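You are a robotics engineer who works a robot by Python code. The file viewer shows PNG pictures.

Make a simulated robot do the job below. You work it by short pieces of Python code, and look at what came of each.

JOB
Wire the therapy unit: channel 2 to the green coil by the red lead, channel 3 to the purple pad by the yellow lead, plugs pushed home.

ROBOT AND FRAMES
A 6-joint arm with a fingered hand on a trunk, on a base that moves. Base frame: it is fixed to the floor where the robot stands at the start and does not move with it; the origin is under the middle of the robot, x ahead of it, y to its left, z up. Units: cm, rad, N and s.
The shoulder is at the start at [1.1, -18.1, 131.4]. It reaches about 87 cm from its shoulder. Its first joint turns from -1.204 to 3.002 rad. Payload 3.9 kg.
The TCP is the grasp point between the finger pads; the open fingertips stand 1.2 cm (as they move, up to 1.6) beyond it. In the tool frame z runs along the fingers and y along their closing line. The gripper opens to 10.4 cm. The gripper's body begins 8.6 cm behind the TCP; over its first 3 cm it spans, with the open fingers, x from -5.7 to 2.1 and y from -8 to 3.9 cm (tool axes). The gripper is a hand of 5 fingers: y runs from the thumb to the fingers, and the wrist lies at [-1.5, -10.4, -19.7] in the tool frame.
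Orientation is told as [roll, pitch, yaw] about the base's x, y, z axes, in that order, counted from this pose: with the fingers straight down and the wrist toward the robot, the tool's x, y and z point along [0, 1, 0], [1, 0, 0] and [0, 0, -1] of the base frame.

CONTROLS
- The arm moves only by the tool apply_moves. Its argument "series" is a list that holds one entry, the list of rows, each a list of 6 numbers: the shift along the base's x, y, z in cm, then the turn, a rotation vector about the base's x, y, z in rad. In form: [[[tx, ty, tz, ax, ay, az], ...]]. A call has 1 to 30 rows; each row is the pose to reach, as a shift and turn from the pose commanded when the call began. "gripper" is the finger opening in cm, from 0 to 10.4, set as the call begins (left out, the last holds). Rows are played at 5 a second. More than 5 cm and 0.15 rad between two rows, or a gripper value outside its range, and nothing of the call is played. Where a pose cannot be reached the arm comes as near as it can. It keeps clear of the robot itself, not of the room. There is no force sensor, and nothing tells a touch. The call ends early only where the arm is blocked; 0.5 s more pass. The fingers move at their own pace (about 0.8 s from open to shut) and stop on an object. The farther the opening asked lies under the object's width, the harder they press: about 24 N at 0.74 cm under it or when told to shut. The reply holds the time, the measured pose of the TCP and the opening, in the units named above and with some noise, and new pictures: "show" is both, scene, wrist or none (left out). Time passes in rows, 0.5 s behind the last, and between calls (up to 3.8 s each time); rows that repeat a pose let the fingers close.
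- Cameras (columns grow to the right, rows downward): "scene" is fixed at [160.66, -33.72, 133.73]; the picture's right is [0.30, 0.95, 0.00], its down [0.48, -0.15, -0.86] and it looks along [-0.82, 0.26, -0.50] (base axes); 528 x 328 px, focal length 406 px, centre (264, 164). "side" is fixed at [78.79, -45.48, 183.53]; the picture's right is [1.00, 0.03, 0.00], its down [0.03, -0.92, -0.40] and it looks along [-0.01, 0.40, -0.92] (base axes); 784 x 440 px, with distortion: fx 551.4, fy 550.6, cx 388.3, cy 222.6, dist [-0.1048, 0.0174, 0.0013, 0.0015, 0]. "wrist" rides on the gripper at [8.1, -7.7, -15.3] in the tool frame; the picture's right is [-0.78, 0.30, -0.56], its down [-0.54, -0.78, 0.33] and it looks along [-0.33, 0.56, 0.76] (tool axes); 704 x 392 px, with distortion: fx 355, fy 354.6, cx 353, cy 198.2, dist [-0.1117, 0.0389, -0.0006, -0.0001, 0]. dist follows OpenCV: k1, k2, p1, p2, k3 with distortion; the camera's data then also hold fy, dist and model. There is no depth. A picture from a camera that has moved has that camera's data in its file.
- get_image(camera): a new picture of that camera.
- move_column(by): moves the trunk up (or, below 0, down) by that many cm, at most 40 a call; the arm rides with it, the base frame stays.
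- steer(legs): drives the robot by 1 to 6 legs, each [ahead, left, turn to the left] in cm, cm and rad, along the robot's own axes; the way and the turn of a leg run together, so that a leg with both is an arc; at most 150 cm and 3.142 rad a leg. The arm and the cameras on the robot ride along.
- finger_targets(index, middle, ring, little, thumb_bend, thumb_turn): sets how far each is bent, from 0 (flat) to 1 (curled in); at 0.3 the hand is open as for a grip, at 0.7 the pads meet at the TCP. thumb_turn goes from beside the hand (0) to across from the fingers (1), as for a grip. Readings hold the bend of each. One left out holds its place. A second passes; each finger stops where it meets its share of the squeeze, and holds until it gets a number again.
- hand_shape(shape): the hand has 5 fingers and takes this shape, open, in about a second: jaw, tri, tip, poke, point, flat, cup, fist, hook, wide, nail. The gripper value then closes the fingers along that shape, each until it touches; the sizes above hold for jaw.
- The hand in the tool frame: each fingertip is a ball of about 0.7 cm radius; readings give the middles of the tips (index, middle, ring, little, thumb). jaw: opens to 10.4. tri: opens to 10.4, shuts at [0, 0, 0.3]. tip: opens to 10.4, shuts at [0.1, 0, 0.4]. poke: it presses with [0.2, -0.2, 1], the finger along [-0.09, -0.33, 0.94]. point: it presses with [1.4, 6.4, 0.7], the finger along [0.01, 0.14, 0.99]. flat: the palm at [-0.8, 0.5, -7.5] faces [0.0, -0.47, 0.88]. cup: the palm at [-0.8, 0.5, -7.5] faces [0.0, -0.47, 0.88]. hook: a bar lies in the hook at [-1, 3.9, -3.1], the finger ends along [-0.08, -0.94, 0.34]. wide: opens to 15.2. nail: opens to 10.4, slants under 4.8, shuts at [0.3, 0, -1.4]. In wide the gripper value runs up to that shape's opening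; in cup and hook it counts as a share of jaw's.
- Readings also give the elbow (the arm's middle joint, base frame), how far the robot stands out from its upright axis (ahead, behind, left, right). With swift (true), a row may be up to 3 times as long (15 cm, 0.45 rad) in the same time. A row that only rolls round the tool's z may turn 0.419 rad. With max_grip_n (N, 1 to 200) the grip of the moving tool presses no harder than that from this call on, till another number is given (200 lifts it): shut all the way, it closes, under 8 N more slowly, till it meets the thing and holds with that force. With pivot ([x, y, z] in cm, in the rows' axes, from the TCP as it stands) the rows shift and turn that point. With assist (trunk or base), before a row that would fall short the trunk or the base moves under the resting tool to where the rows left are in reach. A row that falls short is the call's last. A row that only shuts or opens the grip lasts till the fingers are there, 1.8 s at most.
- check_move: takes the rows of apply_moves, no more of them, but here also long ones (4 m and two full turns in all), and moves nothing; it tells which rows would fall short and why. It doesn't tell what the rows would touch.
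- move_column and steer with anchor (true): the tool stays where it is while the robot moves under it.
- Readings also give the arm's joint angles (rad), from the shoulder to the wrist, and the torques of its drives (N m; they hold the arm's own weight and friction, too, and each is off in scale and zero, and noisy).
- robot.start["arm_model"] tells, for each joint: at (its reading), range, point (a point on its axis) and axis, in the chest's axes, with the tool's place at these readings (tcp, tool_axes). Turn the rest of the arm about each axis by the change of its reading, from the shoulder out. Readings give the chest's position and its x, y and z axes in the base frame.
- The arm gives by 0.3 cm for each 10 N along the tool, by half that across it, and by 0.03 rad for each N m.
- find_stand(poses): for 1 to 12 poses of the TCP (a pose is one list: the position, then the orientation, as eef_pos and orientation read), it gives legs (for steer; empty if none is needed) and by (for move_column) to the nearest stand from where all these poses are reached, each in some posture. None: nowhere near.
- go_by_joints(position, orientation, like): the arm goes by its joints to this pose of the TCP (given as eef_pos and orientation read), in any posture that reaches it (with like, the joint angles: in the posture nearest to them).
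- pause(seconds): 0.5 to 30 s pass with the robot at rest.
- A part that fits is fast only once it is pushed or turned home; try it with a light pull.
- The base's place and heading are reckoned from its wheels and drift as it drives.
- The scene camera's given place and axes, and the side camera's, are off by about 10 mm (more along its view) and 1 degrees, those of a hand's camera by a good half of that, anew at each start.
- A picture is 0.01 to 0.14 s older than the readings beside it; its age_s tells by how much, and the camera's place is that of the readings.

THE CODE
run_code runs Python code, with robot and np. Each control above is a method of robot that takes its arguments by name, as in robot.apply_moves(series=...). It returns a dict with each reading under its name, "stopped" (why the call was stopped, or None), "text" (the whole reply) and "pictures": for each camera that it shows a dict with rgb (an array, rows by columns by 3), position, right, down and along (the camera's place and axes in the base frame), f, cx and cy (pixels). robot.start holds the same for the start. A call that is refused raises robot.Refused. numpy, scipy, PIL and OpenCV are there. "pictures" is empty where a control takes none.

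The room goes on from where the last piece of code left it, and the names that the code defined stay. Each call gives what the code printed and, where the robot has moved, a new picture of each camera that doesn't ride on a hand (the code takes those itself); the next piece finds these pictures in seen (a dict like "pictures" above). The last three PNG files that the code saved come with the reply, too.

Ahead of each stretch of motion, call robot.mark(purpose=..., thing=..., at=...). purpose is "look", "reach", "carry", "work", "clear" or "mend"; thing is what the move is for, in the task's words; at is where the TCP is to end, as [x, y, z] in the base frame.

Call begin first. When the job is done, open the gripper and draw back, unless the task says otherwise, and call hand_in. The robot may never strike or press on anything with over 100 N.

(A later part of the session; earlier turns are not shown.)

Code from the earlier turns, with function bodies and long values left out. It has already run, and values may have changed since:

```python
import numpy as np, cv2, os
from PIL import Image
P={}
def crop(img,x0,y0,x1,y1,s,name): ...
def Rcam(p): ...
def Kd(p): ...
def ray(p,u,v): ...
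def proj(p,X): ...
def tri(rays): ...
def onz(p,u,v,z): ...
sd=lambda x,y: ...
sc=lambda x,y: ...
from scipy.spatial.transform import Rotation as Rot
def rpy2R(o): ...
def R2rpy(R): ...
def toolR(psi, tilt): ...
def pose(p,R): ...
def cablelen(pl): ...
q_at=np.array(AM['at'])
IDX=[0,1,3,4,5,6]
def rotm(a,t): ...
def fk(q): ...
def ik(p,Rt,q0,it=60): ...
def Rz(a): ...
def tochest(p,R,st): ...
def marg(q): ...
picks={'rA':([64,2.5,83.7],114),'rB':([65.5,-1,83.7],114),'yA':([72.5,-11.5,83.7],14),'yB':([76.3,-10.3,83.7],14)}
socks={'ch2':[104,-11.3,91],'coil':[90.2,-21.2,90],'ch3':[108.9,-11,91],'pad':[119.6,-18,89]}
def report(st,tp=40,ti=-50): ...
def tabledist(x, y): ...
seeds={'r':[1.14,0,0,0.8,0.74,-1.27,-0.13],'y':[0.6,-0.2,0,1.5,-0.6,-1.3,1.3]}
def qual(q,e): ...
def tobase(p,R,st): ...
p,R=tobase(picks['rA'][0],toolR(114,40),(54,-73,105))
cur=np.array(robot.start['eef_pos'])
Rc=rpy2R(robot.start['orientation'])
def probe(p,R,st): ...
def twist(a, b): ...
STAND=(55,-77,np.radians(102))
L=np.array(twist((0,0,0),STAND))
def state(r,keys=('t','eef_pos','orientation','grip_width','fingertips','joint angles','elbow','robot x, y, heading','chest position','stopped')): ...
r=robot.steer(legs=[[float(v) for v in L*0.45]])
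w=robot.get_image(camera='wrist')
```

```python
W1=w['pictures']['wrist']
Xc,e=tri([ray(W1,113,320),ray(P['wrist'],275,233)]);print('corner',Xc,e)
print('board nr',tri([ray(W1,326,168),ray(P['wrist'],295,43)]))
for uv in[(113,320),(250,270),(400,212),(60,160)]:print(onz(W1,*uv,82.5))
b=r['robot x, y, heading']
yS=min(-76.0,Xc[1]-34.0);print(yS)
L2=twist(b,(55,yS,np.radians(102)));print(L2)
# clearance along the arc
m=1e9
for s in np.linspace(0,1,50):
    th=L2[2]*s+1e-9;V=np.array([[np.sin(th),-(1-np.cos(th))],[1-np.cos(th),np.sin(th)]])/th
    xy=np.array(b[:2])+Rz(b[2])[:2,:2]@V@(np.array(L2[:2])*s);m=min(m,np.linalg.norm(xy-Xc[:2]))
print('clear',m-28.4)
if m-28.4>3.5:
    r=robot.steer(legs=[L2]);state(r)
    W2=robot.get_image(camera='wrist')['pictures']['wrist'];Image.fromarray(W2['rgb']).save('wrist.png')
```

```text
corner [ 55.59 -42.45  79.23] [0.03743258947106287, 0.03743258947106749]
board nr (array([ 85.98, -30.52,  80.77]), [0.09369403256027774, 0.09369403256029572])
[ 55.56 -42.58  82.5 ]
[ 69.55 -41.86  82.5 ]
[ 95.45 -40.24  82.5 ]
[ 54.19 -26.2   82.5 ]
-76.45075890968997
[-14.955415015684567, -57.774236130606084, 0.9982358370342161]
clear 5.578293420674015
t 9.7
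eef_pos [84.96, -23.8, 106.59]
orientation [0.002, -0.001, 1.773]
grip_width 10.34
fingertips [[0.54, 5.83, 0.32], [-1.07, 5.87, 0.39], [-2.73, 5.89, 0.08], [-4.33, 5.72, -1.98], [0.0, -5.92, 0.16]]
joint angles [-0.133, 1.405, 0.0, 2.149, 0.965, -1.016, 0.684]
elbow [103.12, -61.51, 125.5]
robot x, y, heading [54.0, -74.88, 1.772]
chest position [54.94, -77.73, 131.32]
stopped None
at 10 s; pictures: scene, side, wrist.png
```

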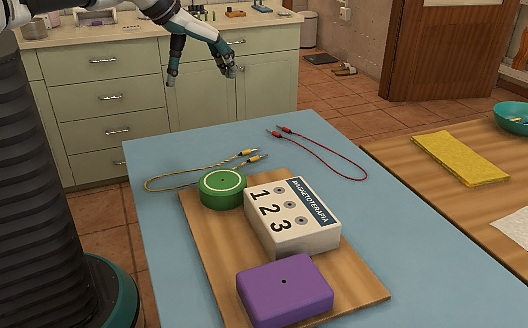

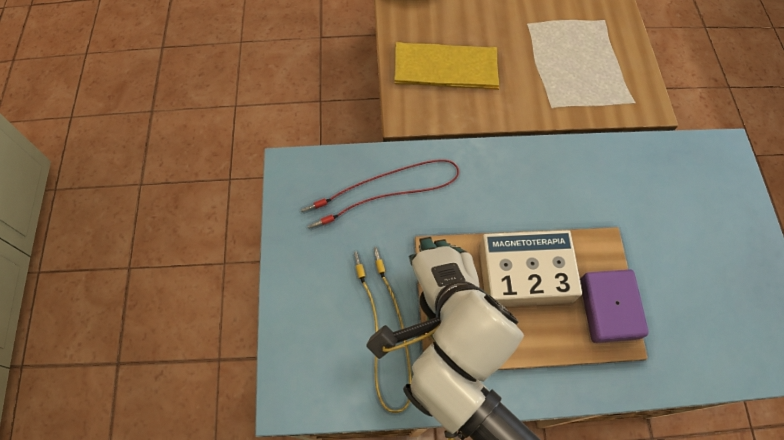

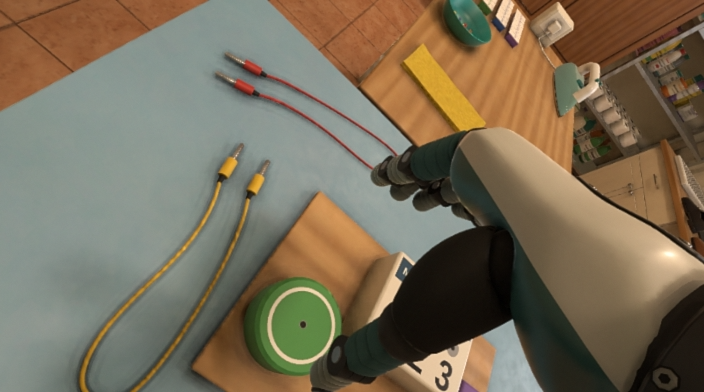

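```python
qn=np.array(r['joint angles']);pe=np.array(r['eef_pos']);Re=rpy2R(r['orientation'])
bx,by,bh=r['robot x, y, heading']
for dz in(0,-15,-20,-25,-30):
    st=(bx,by,np.degrees(bh),dz)
    q,e=ik(*tochest(pe,Re,st),qn);x,R,pts,ax=fk(q)
    Rb=Rz(bh);c=np.array([bx,by,131.3+dz])+Rb@np.array([-2.87,-0.4,0])
    print(dz,'%.1f'%e,q,'elbow',Rb@pts[2]+c,'wrist',Rb@pts[4]+c)
W2r=robot.get_image(camera='wrist')
robot.mark(purpose='reach',thing='red lead',at=[65.5,-1,83.7])
r=robot.hand_shape(shape='tip');print(r['text'])
S={c:robot.get_image(camera=c)['pictures'][c] for c in('wrist','scene','side')}
Image.fromarray(S['wrist']['rgb']).save('wrist.png');crop(S['scene']['rgb'],120,0,280,110,6,'scene.png')
```

```text
0 0.2 [-0.16  1.42  0.    2.14  0.97 -0.99  0.69] elbow [103.08 -61.51 126.26] wrist [ 88.44 -33.56 126.34]
-15 0.0 [ 0.16  1.71  0.    2.14  1.41 -1.09  0.64] elbow [103.09 -61.48 121.6 ] wrist [ 88.57 -33.76 126.31]
-20 0.0 [ 0.13  2.01  0.    2.08  1.68 -0.91  0.59] elbow [100.54 -63.04 125.82] wrist [ 88.57 -33.74 126.31]
-25 0.0 [ 0.11  2.25  0.    1.98  1.98 -0.81  0.44] elbow [ 96.53 -64.31 127.45] wrist [ 88.57 -33.74 126.31]
-30 0.0 [ 0.08  2.43  0.    1.84  2.29 -0.81  0.24] elbow [ 92.25 -65.04 126.87] wrist [ 88.57 -33.75 126.31]
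t: 10.6
eef_pos: [84.91, -23.82, 106.61]
orientation: [0.002, -0.001, 1.773]
grip_width: 9.78
shape: tip
bend: [0.31, 0.9, 0.93, 0.93, 0.3, 0.97]
fingertips: [[-0.03, 5.75, 0.19], [-0.9, -0.3, -4.26], [-2.57, -0.72, -5.17], [-3.58, -0.9, -5.74], [0.0, -5.92, 0.16]]
joint angles: [-0.133, 1.405, 0.0, 2.149, 0.965, -1.018, 0.686]
joint torques: [7.15, 18.59, 0.15, 1.62, -0.8, 0.68, -0.1]
elbow: [103.12, -61.51, 125.5]
trunk travel left (down, up): [-41.6, 4.1]
robot x, y, heading: [54.0, -74.88, 1.772]
stands out: [50.7, 30.4, 28.4, 58.5]
chest position: [54.92, -77.74, 131.32]
chest axes: [[-0.2006, 0.9797, -0.0054], [-0.9797, -0.2006, 0.0039], [0.0027, 0.0061, 1.0]]
at 11 s; pictures: scene, side, wrist.png, scene.png
```

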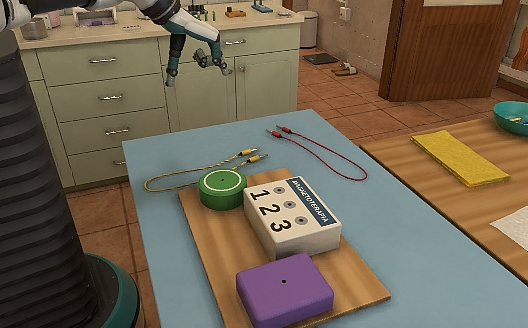

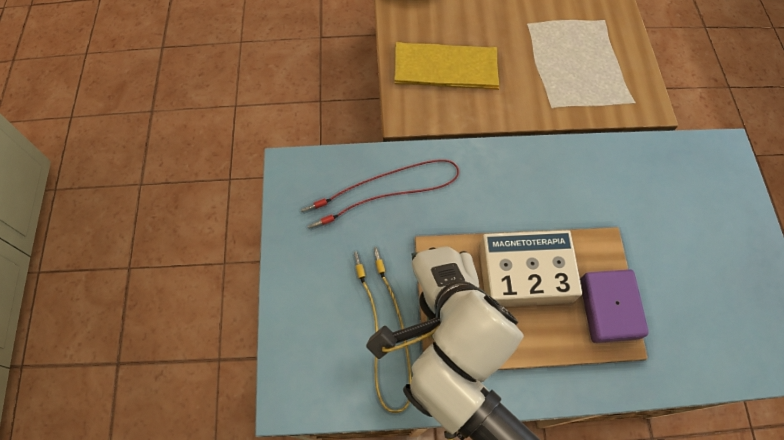

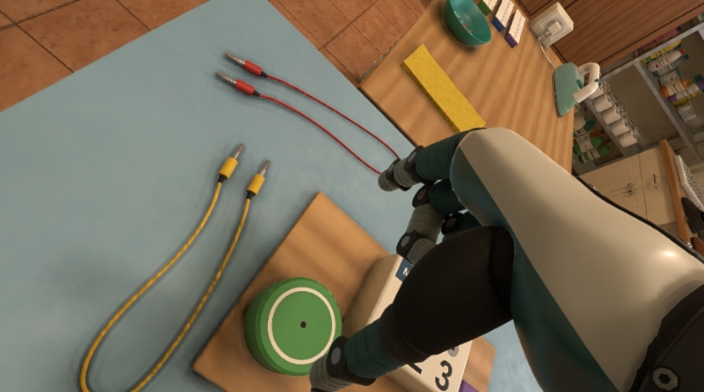

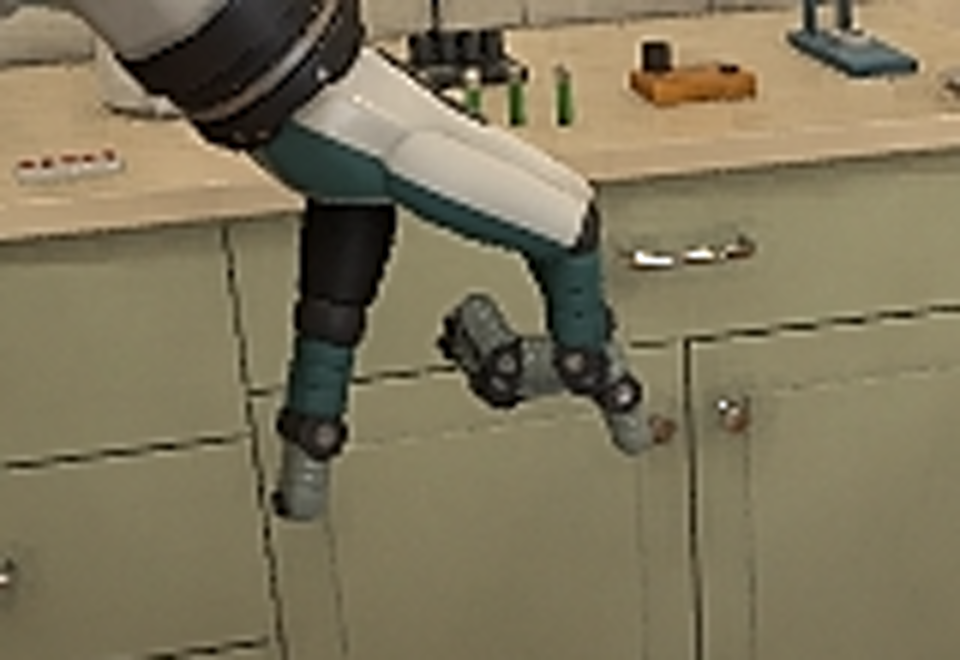

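```python
from scipy.spatial.transform import Slerp
from scipy.interpolate import CubicSpline,PchipInterpolator
VIEWS=[]
def snap(name,n=3,cams=('wrist',)):
    out={'name':name}
    for c in cams:
        rs=[robot.get_image(camera=c) for _ in range(n)]
        p=dict(rs[0]['pictures'][c]);p['rgb']=np.mean([x['pictures'][c]['rgb'] for x in rs],0).round().astype(np.uint8)
        if c=='wrist':
            for k in('position','right','down','along'):p[k]=np.mean([x['pictures'][c][k] for x in rs],0)
        out[c]=p
    out['keys']=list(rs[0].keys())
    return out
v=snap('a',cams=('wrist','scene','side'));print(v['keys']);print(W2r['text'])
pe=np.array(r['eef_pos']);Re=rpy2R(r['orientation'])
wv=v['wrist'];CAM_t=Re.T@(wv['position']-pe);CAM_R=Rcam(wv)@Re;print(CAM_t,CAM_R)
toolcam=dict(wv);toolcam.update(position=CAM_t,right=CAM_R[0],down=CAM_R[1],along=CAM_R[2])
print(proj(toolcam,np.array(r['fingertips'])))
im=cv2.resize(wv['rgb'][120:392,280:520],None,fx=4,fy=4,interpolation=cv2.INTER_CUBIC)
im=np.clip((im/255.)**0.6*255,0,255).astype(np.uint8)
for u in proj(toolcam,np.array(r['fingertips'])):cv2.circle(im,(int((u[0]-280+.5)*4),int((u[1]-120+.5)*4)),4,(255,0,0),-1)
Image.fromarray(im).save('wrist.png')
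im=cv2.resize(v['scene']['rgb'][10:100,150:250],None,fx=10,fy=10,interpolation=cv2.INTER_CUBIC)
for u in proj(v['scene'],np.array(r['fingertips'])@Re.T+pe):cv2.circle(im,(int((u[0]-150+.5)*10),int((u[1]-10+.5)*10)),4,(255,0,0),-1)
Image.fromarray(im).save('scene.png')
```

```text
['stopped', 'text', 'taken', 'pictures']
taken
[  8.09  -7.61 -15.22] [[-0.78  0.3  -0.56]
 [-0.53 -0.78  0.33]
 [-0.33  0.56  0.76]]
[[380.73 183.21]
 [422.98 261.26]
 [462.99 283.44]
 [488.13 295.38]
 [313.53 379.99]]
at 13 s; pictures: wrist.png, scene.png
```

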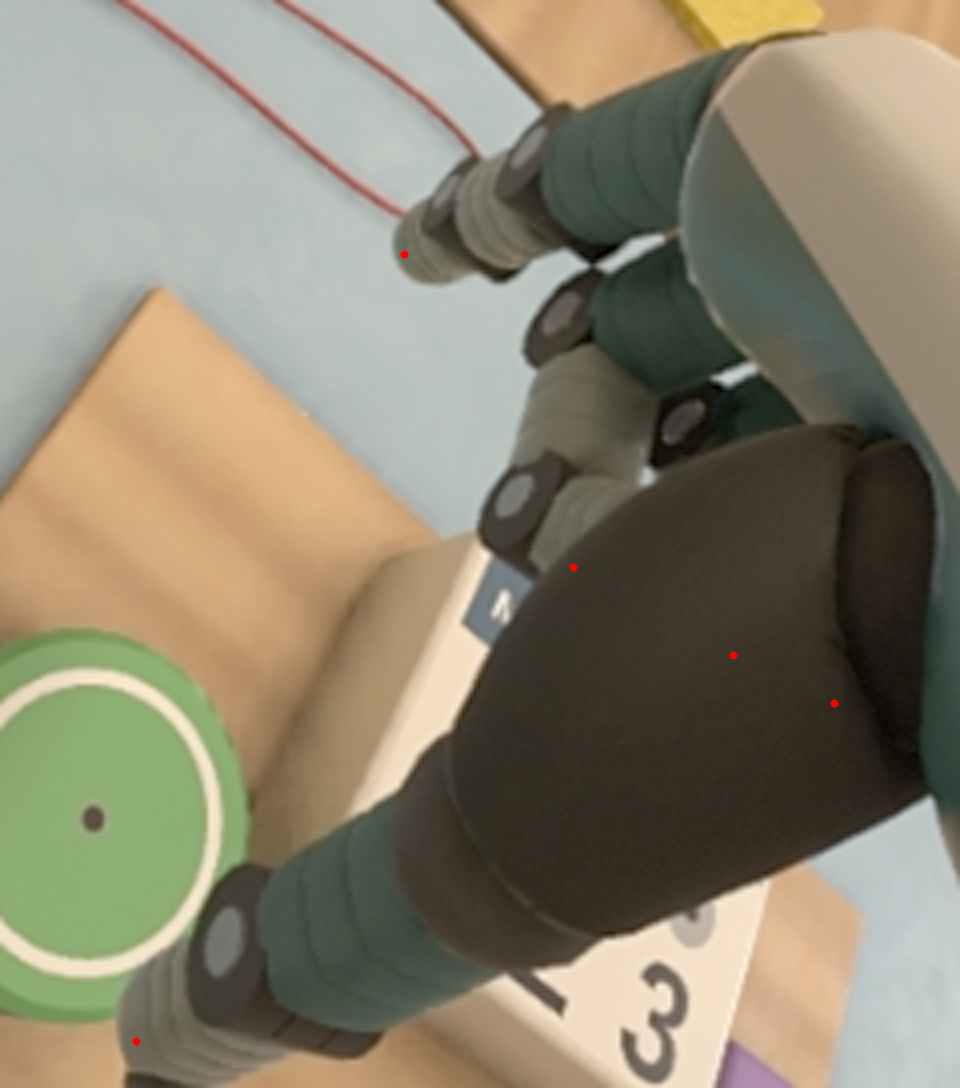

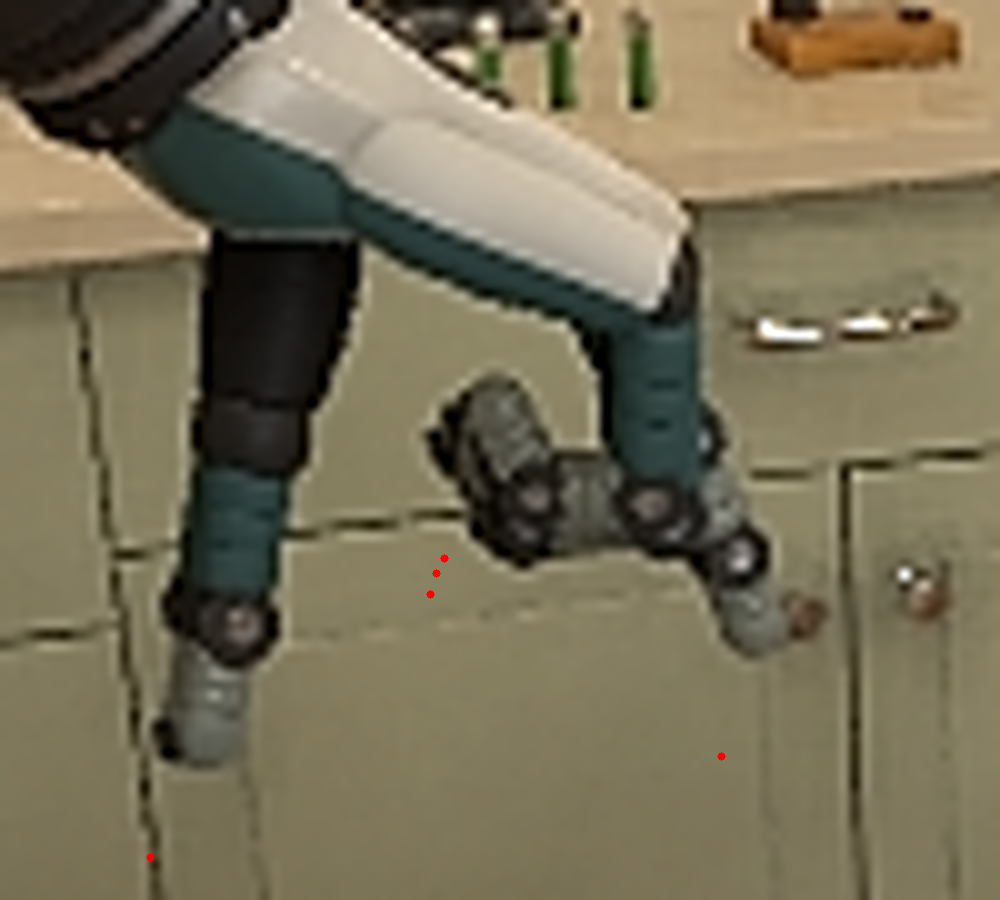

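```python
def onx(p,u,v,x):
    o,d=ray(p,u,v);return o+d*(x-o[0])/d[0]
for nm,(u,v_,x) in {'mid DIP':(398.5,247.5,-0.2),'mid PIP':(411,202.7,-0.15),'ring PIP':(441,229,-1.85)}.items():print(nm,onx(toolcam,u,v_,x))
CMD={'p':np.array([84.94,-23.81,106.6]),'R':rpy2R([0.002,-0.001,1.773])}
def path(wps,step=2.5,rstep=0.11,ease=True,minrows=2):
    Ps=[CMD['p']]+[np.array(w[0],float) for w in wps];Rs=[CMD['R']]+[w[1] for w in wps]
    rr=Rot.from_matrix(np.array(Rs))
    seg=[max(np.linalg.norm(Ps[i+1]-Ps[i])/step,(rr[i+1]*rr[i].inv()).magnitude()/rstep,1e-3) for i in range(len(wps))]
    s=np.r_[0,np.cumsum(seg)];f=PchipInterpolator(s,np.array(Ps));sl=Slerp(s,rr)
    n=max(minrows,int(np.ceil(s[-1]*(1.2 if ease else 1))))
    u=np.arange(1,n+1)/n
    if ease:u=0.6*u+0.4*(3*u**2-2*u**3)
    return [(f(x),sl(min(x,s[-1])).as_matrix()) for x in u*s[-1]]
def rows(ps): return [[float(x) for x in list(p-CMD['p'])+list(Rot.from_matrix(R@CMD['R'].T).as_rotvec())] for p,R in ps]
def chk(ps):
    t=robot.check_move(series=[rows(ps)])['text'];print(len(ps),'rows:',t.split('\n')[0][:400]);return t
def play(ps,**kw):
    global r
    r=robot.apply_moves(series=[rows(ps)],**kw)
    CMD['p'],CMD['R']=np.array(ps[-1][0],float),ps[-1][1]
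    pe=np.array(r['eef_pos']);Re=rpy2R(r['orientation'])
    print('t',r['t'],'pos',pe,'err',pe-CMD['p'],'rot err',np.degrees(Rot.from_matrix(Re@CMD['R'].T).as_rotvec()),'grip',r['grip_width'],'stopped',r['stopped'])
    print('  q',r['joint angles'],'tq',r['joint torques'],'elbow',r['elbow'],'chest',r['chest position']);print('  tips',r['fingertips'][0],r['fingertips'][4],'bend',r['bend'])
    if r['stopped']:print(r['text'])
    return r
def snap(name,n=3,cams=('wrist','scene','side')):
    out={'name':name}
    for c in cams:
        rs=[robot.get_image(camera=c)['pictures'][c] for _ in range(n)]
        p=dict(rs[0]);p['rgb']=np.mean([x['rgb'] for x in rs],0).round().astype(np.uint8)
        if c=='wrist':
            for k in('position','right','down','along'):p[k]=np.mean([x[k] for x in rs],0)
            out['all']=np.array([x['position'] for x in rs])
        out[c]=p
    out['r']=r;out['cmd']=(CMD['p'].copy(),CMD['R'].copy());VIEWS.append(out);return out
v=snap('start');print(v['all'])
for nm,uv in {'rA':(252,68),'rB':(245,88),'yA':(229,167),'yB':(256,184),'rAtip':(226,55),'rBtip':(217,74)}.items():print(nm,onz(v['wrist'],*uv,83.3))
ps=path([([68,-12,114],toolR(112,20))]);chk(ps)
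```

```text
mid DIP [-0.2   0.3  -3.19]
mid PIP [-0.15  2.86 -3.31]
ring PIP [-1.85  2.1  -3.92]
[[ 78.55 -32.91 121.84]
 [ 78.55 -32.91 121.84]
 [ 78.55 -32.91 121.84]]
rA [66.65  2.18 83.3 ]
rB [68.3  -1.28 83.3 ]
yA [ 74.55 -11.7   83.3 ]
yB [ 78.21 -10.92  83.3 ]
rAtip [63.24  0.55 83.3 ]
rBtip [64.73 -2.87 83.3 ]
11 rows: every row is in reach
at 16 s; pictures: scene, side
```

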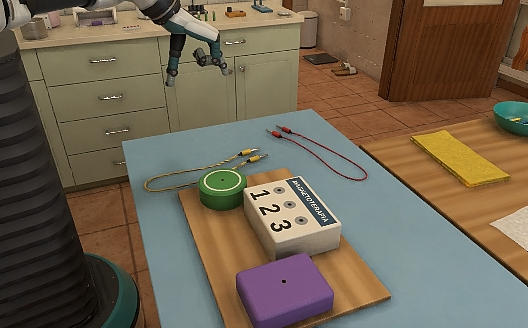

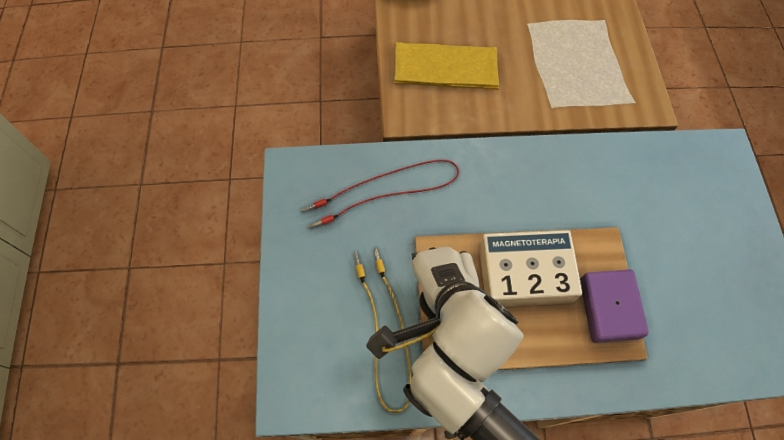

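```python
robot.mark(purpose='reach',thing='red lead',at=[66.6,2.2,83.5])
play(path([([70,-12,114],toolR(112,20))]),gripper=2.8)
v1=snap('v1');Image.fromarray(v1['wrist']['rgb']).save('w1.png')
r=robot.move_column(by=-20);print(r['text'])
CMD['p']=np.array(r['eef_pos']);CMD['R']=rpy2R(r['orientation'])
v2=snap('v2');Image.fromarray(v2['wrist']['rgb']).save('w2.png')
```

```text
t 19.2 pos [ 69.85 -11.82 114.12] err [-0.15  0.18  0.12] rot err [-0.23 -0.04  0.24] grip 2.43 stopped None
  q [0.85, 0.4, 0.0, 1.571, 0.796, -1.777, 0.145] tq [13.97, 6.96, 0.13, 6.33, 0.15, 0.84, -0.07] elbow [79.05, -43.36, 113.03] chest [54.9, -77.58, 131.12]
  tips [0.01, 2.0, 0.42] [-0.04, -2.22, 0.28] bend [0.59, 0.93, 0.95, 0.96, 0.61, 1.0]
t: 22.2
eef_pos: [69.94, -11.92, 94.34]
orientation: [0.346, 0.001, 1.957]
grip_width: 2.43
shape: tip
bend: [0.59, 0.93, 0.95, 0.96, 0.61, 1.0]
fingertips: [[0.01, 2.0, 0.42], [-0.9, -0.39, -4.73], [-2.5, -0.66, -5.52], [-3.69, -0.83, -6.08], [-0.04, -2.22, 0.28]]
joint angles: [0.894, 0.492, 0.0, 1.78, 0.906, -1.808, 0.265]
joint torques: [12.61, 7.52, 0.14, 5.03, -0.09, 0.98, -0.16]
elbow: [81.77, -41.89, 91.06]
trunk travel left (down, up): [-21.6, 24.1]
robot x, y, heading: [54.0, -74.88, 1.772]
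stands out: [63.6, 30.4, 28.4, 43.1]
chest position: [54.02, -73.77, 111.09]
chest axes: [[-0.1986, 0.968, -0.1532], [-0.9797, -0.2006, 0.0029], [-0.028, 0.1507, 0.9882]]
at 22 s; pictures: scene, side, w1.png, w2.png
```

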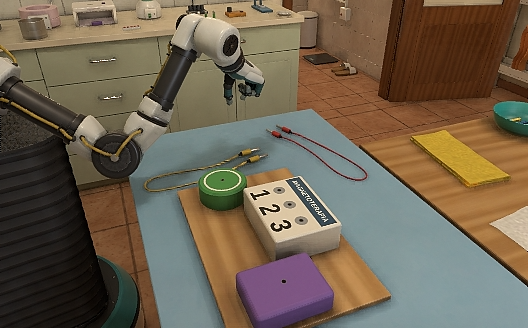

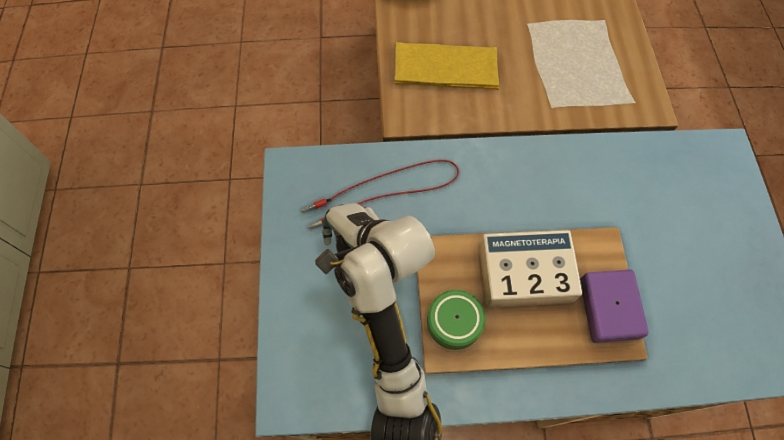

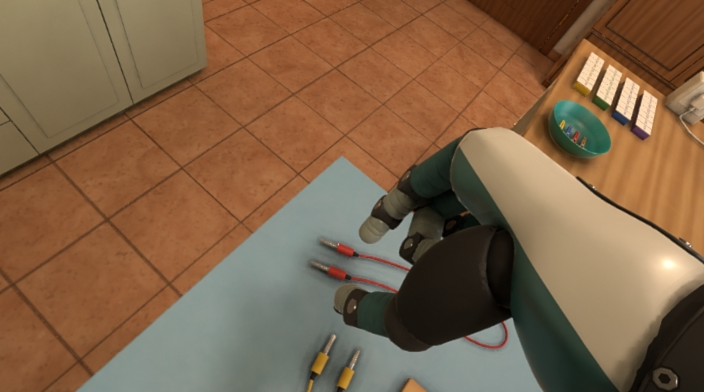

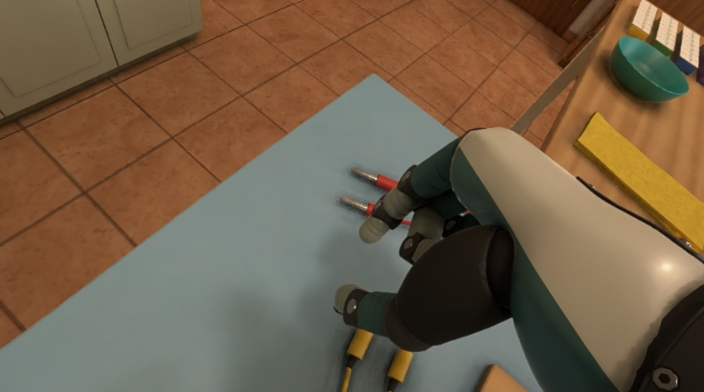

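```python
def chest_now(r): return np.array(r['chest position']),np.array(r['chest axes']).T
def chest_at(dz):
    f=-dz/20.;Rb=Rz(1.772)
    c=np.array([54.92,-77.74,131.32])+f*(np.array([54.02,-73.77,111.09])-np.array([54.92,-77.74,131.32]))
    return c,Rb@Rot.from_euler('y',0.0055+f*0.148).as_matrix()
def solve(p,R,ch,q0):
    c,Rc_=ch;q,e=ik(Rc_.T@(np.array(p,float)-c),Rc_.T@R,q0);x,_,pts,ax=fk(q)
    return q,e,pts@Rc_.T+c
q,e,pts=solve(CMD['p'],CMD['R'],chest_now(r),r['joint angles']);print(q,e,pts)
picks={'rA':([66.6,2.2,83.5],114),'rB':([68.3,-1.3,83.5],114),'yA':([74.5,-11.7,83.5],14),'yB':([78.2,-10.9,83.5],14)}
socks={'ch2':[106,-11.8,91],'coil':[92,-21.7,90],'ch3':[111,-11.5,91],'pad':[121.6,-18.5,89]}
for dz in(-20,-10,0):
    print('dz',dz)
    for k,(p,psi) in picks.items():
        q,e,pts=solve(p,toolR(psi,36),chest_at(dz),seeds[k[0]]);print('  ',k,'%.1f'%e,q[IDX],'elbow',pts[2],'w',pts[4])
    for k,p in socks.items():
        for psi in(60,90,120,150,180):
            q,e,pts=solve(p,toolR(psi,-54),chest_at(dz),q_at);print('  ',k,psi,'%.1f'%e,q[IDX],'elbow',pts[2],'w',pts[4])
```

```text
[ 0.89  0.51  0.    1.77  0.92 -1.8   0.26] 0.008749202346834316 [[ 63.66 -67.76 110.6 ]
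 [ 70.49 -66.36 110.61]
 [ 81.96 -41.91  91.24]
 [ 80.82 -33.89  97.35]
 [ 81.38 -18.54 112.4 ]
 [ 78.75 -16.03 108.27]]
dz -20
   rA 2.7 [ 1.38  0.32  0.43  0.9  -1.35 -0.35] elbow [ 74.5  -34.3  102.95] w [81.8  -3.89 98.91]
   rB 0.0 [ 1.2   0.38  0.75  0.98 -1.44 -0.23] elbow [ 76.83 -36.31  97.99] w [84.24 -5.64 98.58]
   yA 0.0 [ 0.53 -0.    1.8  -0.62 -1.53  1.56] elbow [ 67.54 -51.8   80.94] w [ 67.47 -26.66  98.58]
   yB 0.0 [ 0.52  0.13  1.79 -0.5  -1.54  1.59] elbow [ 71.79 -51.2   81.12] w [ 71.17 -25.86  98.58]
   ch2 60 0.0 [ 0.93  0.51  1.05 -0.64 -1.48  0.01] elbow [ 81.9  -41.16  92.25] w [ 87.72 -13.31 103.81]
   ch2 90 0.0 [-0.58  2.05  1.69  0.49 -0.96  1.06] elbow [ 96.83 -48.4  120.04] w [ 90.92 -22.24 103.81]
   ch2 120 4.9 [-0.15  1.5   1.76  0.4  -0.6   0.15] elbow [102.42 -57.64 107.68] w [ 96.29 -27.18 103.88]
   ch2 150 3.2 [-0.23  1.82  1.34  2.86 -0.32 -2.22] elbow [100.7  -54.23 117.35] w [107.97 -26.86 104.17]
   ch2 180 0.0 [ 0.52  1.32  1.04  2.13 -1.24 -2.3 ] elbow [100.74 -54.29 104.07] w [116.42 -26.89 103.8 ]
   coil 60 0.0 [ 0.64  0.28  1.66 -0.86 -1.83 -0.1 ] elbow [ 75.97 -47.28  84.02] w [ 73.72 -23.21 102.81]
   coil 90 0.0 [-0.52  2.1   2.26  0.47 -1.45  1.3 ] elbow [ 95.93 -48.17 121.88] w [ 76.92 -32.14 102.81]
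   coil 120 6.2 [-0.26  1.37  2.33  0.11 -1.12  0.35] elbow [102.26 -59.81 103.47] w [ 80.83 -37.25 102.38]
   coil 150 25.7 [-0.04  1.44  2.47  1.1  -0.76 -0.67] elbow [102.22 -57.73 105.87] w [ 79.43 -35.86 106.2 ]
   coil 180 10.7 [-0.14  1.85  1.64  2.86 -0.46 -2.4 ] elbow [100.49 -54.57 118.75] w [ 99.   -26.52 105.09]
   ch3 60 0.0 [ 0.98  0.58  0.92 -0.6  -1.37  0.01] elbow [ 83.95 -40.85  94.18] w [ 92.72 -13.01 103.81]
   ch3 90 0.0 [-0.58  1.98  1.56  0.47 -0.84  0.98] elbow [ 98.06 -49.54 118.49] w [ 95.92 -21.94 103.81]
   ch3 120 6.3 [-0.09  1.48  1.64  0.59 -0.51 -0.09] elbow [102.36 -57.66 107.02] w [100.85 -26.43 104.15]
   ch3 150 1.2 [-0.3   1.83  1.13  2.86 -0.48 -2.45] elbow [100.5  -53.64 117.12] w [113.91 -28.25 104.81]
   ch3 180 0.1 [ 1.28  1.1   0.39  1.48 -1.61 -2.57] elbow [ 96.39 -45.88 106.95] w [121.34 -26.66 103.81]
   pad 60 0.0 [-0.79  2.06  1.29  0.88 -0.97  1.06] elbow [ 96.28 -46.5  117.36] w [103.32 -20.   101.81]
   pad 90 5.6 [-0.15  1.45  1.49  0.34 -0.83  0.36] elbow [102.37 -58.11 106.19] w [104.42 -27.19 102.03]
   pad 120 11.5 [-0.32  1.73  1.03  2.59 -0.24 -2.01] elbow [101.52 -54.94 113.97] w [118.61 -31.57 101.87]
   pad 150 8.3 [-0.35  1.7   0.7   2.86 -0.91 -2.61] elbow [101.67 -55.15 113.19] w [125.45 -37.34 103.57]
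   pad 180 13.0 [ 1.4   1.16  0.18  1.37 -1.94 -2.74] elbow [ 97.44 -46.98 109.32] w [124.16 -31.47 102.46]
dz -10
   rA 6.4 [ 1.37  0.28  0.03  0.94 -1.11 -0.62] elbow [ 73.56 -35.75 115.09] w [ 80.18  -8.54 100.57]
   rB 3.2 [ 0.99  0.33  0.72  0.99 -1.27 -0.33] elbow [ 76.22 -40.15 104.27] w [82.58 -9.57 99.72]
   yA 0.0 [ 0.37 -0.    1.53 -0.66 -1.25  1.77] elbow [ 68.55 -56.18  90.23] w [ 67.47 -26.65  98.58]
   yB 0.0 [ 0.37  0.1   1.52 -0.56 -1.24  1.77] elbow [ 71.82 -55.5   90.43] w [ 71.17 -25.86  98.58]
   ch2 60 0.0 [ 0.85  0.44  0.74 -0.75 -1.26  0.26] elbow [ 80.19 -42.98 101.69] w [ 87.71 -13.32 103.81]
   ch2 90 0.0 [ 0.45  0.61  1.31 -0.32 -1.06 -0.11] elbow [ 86.94 -52.08  96.9 ] w [ 90.92 -22.25 103.81]
   ch2 120 0.0 [ 0.11  0.93  1.53  0.24 -0.67 -0.35] elbow [ 96.19 -59.44 101.38] w [ 98.16 -28.39 103.8 ]
   ch2 150 0.0 [-0.84  1.87  1.46  1.58  0.42 -0.86] elbow [ 99.96 -52.58 124.76] w [107.5  -30.08 103.8 ]
   ch2 180 0.0 [ 0.68  1.05  0.71  1.85 -1.33 -2.53] elbow [ 96.76 -51.05 109.3 ] w [116.44 -26.89 103.8 ]
   coil 60 0.0 [ 0.47  0.22  1.44 -0.87 -1.65  0.15] elbow [ 75.14 -51.98  92.45] w [ 73.71 -23.21 102.81]
   coil 90 0.0 [ 0.18  0.33  1.83 -0.58 -1.36 -0.12] elbow [ 80.47 -60.03  90.34] w [ 76.92 -32.15 102.81]
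   coil 120 0.0 [-0.85  1.8   2.03 -0.28 -1.    1.2 ] elbow [100.93 -54.2  123.32] w [ 84.16 -38.28 102.81]
   coil 150 3.1 [-0.59  1.37  1.81 -0.62 -0.25  0.79] elbow [103.08 -63.64 114.07] w [ 91.3  -38.49 100.93]
   coil 180 5.3 [-0.62  1.42  1.56 -0.08  0.46  0.07] elbow [103.2  -62.67 115.48] w [101.4  -35.68 100.3 ]
   ch3 60 0.0 [ 0.94  0.51  0.53 -0.75 -1.11  0.29] elbow [ 81.92 -41.7  104.52] w [ 92.72 -13.01 103.81]
   ch3 90 0.0 [ 0.48  0.68  1.18 -0.24 -0.95 -0.12] elbow [ 88.99 -51.66  98.7 ] w [ 95.92 -21.95 103.81]
   ch3 120 0.0 [-0.99  1.97  1.12 -1.   -0.3   2.25] elbow [ 98.2  -49.71 124.84] w [103.16 -28.08 103.81]
   ch3 150 0.0 [-1.05  1.93  1.22  1.4   0.62 -0.53] elbow [ 98.94 -50.6  123.42] w [112.5  -29.78 103.81]
   ch3 180 7.4 [ 0.94  1.    0.43  1.67 -1.56 -2.67] elbow [ 95.16 -47.53 111.87] w [117.46 -26.45 104.09]
   pad 60 9.2 [-1.15  2.24  1.06  1.04 -0.75  1.3 ] elbow [ 92.34 -43.24 125.17] w [102.88 -18.01 109.37]
   pad 90 0.0 [-1.11  1.92  1.18  0.04 -0.53  1.55] elbow [ 99.15 -50.84 122.62] w [106.52 -28.94 101.81]
   pad 120 0.0 [-0.27  1.25  1.19  0.38 -0.1  -0.09] elbow [101.88 -62.77 110.31] w [113.76 -35.09 101.8 ]
   pad 150 0.0 [ 0.33  1.23  0.65  2.2  -0.92 -2.47] elbow [100.46 -56.59 111.32] w [123.09 -36.79 101.8 ]
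   pad 180 21.0 [ 0.91  1.07  0.24  1.77 -1.89 -2.67] elbow [ 96.65 -49.04 112.63] w [121.06 -32.86 100.64]
dz 0
   rA 11.5 [ 1.17  0.24  0.03  0.98 -0.99 -0.68] elbow [ 73.07 -38.68 121.46] w [ 78.86 -13.34 103.56]
   rB 9.3 [ 1.11  0.28  0.1   1.03 -1.05 -0.71] elbow [ 74.28 -39.29 119.94] w [ 80.87 -13.86 102.43]
   yA 0.0 [ 0.33  0.01  1.12 -0.77 -0.96  2.05] elbow [ 69.09 -57.16 101.05] w [ 67.47 -26.65  98.59]
   yB 0.0 [ 0.34  0.08  1.1  -0.69 -0.93  2.02] elbow [ 71.48 -56.42 101.29] w [ 71.17 -25.85  98.59]
   ch2 60 7.8 [ 1.16  0.4   0.03 -1.27 -0.82  0.95] elbow [ 78.32 -39.27 121.88] w [ 86.32 -10.77 114.56]
   ch2 90 0.0 [ 0.46  0.48  0.87 -0.59 -0.74  0.12] elbow [ 83.31 -51.91 106.51] w [ 90.92 -22.25 103.81]
   ch2 120 0.0 [ 0.21  0.66  1.17  0.11 -0.44 -0.54] elbow [ 89.75 -58.24 106.55] w [ 98.16 -28.39 103.8 ]
   ch2 150 0.0 [ 0.21  0.91  1.1   1.6  -0.55 -1.98] elbow [ 95.7  -58.21 112.33] w [107.5 -30.1 103.8]
   ch2 180 8.0 [ 0.95  0.83  0.12  1.61 -1.45 -2.91] elbow [ 91.5  -46.06 120.93] w [111.27 -27.89 104.16]
   coil 60 0.0 [ 0.41  0.17  1.08 -0.92 -1.44  0.43] elbow [ 73.98 -53.81 102.76] w [ 73.71 -23.22 102.82]
   coil 90 0.0 [ 0.1   0.25  1.49 -0.74 -1.09  0.1 ] elbow [ 78.35 -62.64  99.91] w [ 76.92 -32.15 102.81]
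   coil 120 0.0 [-0.16  0.48  1.71 -0.34 -0.7  -0.19] elbow [ 86.77 -69.04 102.05] w [ 84.16 -38.29 102.81]
   coil 150 0.0 [-0.35  0.82  1.77  0.4  -0.29 -0.74] elbow [ 96.15 -70.49 109.32] w [ 93.51 -39.98 102.8 ]
   coil 180 0.0 [-0.24  1.13  1.51  2.24 -0.6  -2.48] elbow [100.9  -64.78 117.24] w [102.44 -36.79 102.8 ]
   ch3 60 25.3 [ 1.06  0.47  0.03 -1.1  -0.85  0.73] elbow [ 80.61 -40.68 119.61] w [ 91.59 -13.8  110.15]
   ch3 90 0.0 [ 0.54  0.54  0.68 -0.59 -0.6   0.13] elbow [ 84.86 -50.2  108.72] w [ 95.92 -21.95 103.81]
   ch3 120 0.0 [ 0.28  0.72  1.02  0.34 -0.37 -0.76] elbow [ 90.89 -56.48 108.4 ] w [103.16 -28.09 103.8 ]
   ch3 150 16.8 [-1.15  2.18  1.06  1.85  0.98 -0.61] elbow [ 94.26 -46.73 136.45] w [109.54 -23.81 120.9 ]
   ch3 180 14.8 [ 1.    0.85  0.06  1.57 -1.59 -2.93] elbow [ 91.86 -45.85 122.18] w [112.06 -28.46 105.1 ]
   pad 60 22.6 [ 0.99  0.64  0.03 -1.17 -0.64  0.83] elbow [ 85.96 -43.03 119.34] w [101.28 -18.37 109.93]
   pad 90 27.5 [-1.15  2.02  1.06 -0.13 -0.53  1.99] elbow [ 97.78 -50.37 134.59] w [105.6  -26.49 116.44]
   pad 120 0.0 [ 0.16  0.92  0.89  1.14 -0.24 -1.36] elbow [ 96.07 -59.1  112.26] w [113.75 -35.09 101.8 ]
   pad 150 10.1 [ 0.46  1.    0.43  2.07 -1.02 -2.63] elbow [ 96.56 -54.42 116.71] w [117.96 -36.72 101.66]
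   pad 180 18.9 [ 0.23  1.06  0.73  2.2  -1.34 -2.65] elbow [ 98.41 -58.22 116.38] w [116.94 -36.38 103.16]
at 22 s; pictures: none, as the robot has not moved
```

```python
def tile(items,name,half=40,s=5,cols=3,gamma=1.0):
    # items: (img,(u,v)) ; draws pixel ticks
    ts=[]
    for it in items:
        img,(u,v)=it[0],it[1]
        x0,y0=int(round(u))-half,int(round(v))-half
        pad=cv2.copyMakeBorder(img,200,200,200,200,cv2.BORDER_CONSTANT)
        t=cv2.resize(pad[y0+200:y0+200+2*half,x0+200:x0+200+2*half],None,fx=s,fy=s,interpolation=cv2.INTER_CUBIC)
        t=np.clip((t/255.)**gamma*255,0,255).astype(np.uint8).copy()
        for k in range(2*half):
            if (x0+k)%10==0:cv2.line(t,(int((k+.5)*s),0),(int((k+.5)*s),6),(255,255,255),1);cv2.putText(t,str(x0+k),(int((k+.5)*s)-12,17),0,0.35,(255,255,255),1)
            if (y0+k)%10==0:cv2.line(t,(0,int((k+.5)*s)),(6,int((k+.5)*s)),(255,255,255),1);cv2.putText(t,str(y0+k),(8,int((k+.5)*s)+4),0,0.35,(255,255,255),1)
        if len(it)>2:
            for a in np.atleast_2d(it[2]):cv2.circle(t,(int((a[0]-x0+.5)*s*16),int((a[1]-y0+.5)*s*16)),24,(0,255,255),-1,cv2.LINE_AA,4)
        ts.append(t)
    while len(ts)%cols:ts.append(np.zeros_like(ts[0]))
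    Image.fromarray(np.vstack([np.hstack(ts[i:i+cols]) for i in range(0,len(ts),cols)])).save(name)
v0=VIEWS[0]
tile([(v0['wrist']['rgb'],(242,76)),(v0['wrist']['rgb'],(245,172)),(v1['wrist']['rgb'],(338,262)),(v1['wrist']['rgb'],(336,360)),(v2['wrist']['rgb'],(368,190)),(v2['wrist']['rgb'],(380,355))],'a.png',half=40,s=6)
tile([(v0['wrist']['rgb'],(320,192)),(v0['wrist']['rgb'],(303,324)),(v0['wrist']['rgb'],(193,367)),(v1['wrist']['rgb'],(342,156)),(v1['wrist']['rgb'],(412,379)),(v2['wrist']['rgb'],(373,73)),(v2['wrist']['rgb'],(493,365)),(v2['wrist']['rgb'],(372,230)),(v2['wrist']['rgb'],(348,300))],'b.png',half=20,s=9)
tile([(v2['scene']['rgb'],(243,88)),(v2['side']['rgb'],(332,225)),(v1['scene']['rgb'],(243,20))],'c.png',half=25,s=9)
```

```text
at 22 s; pictures: a.png, b.png, c.png
```

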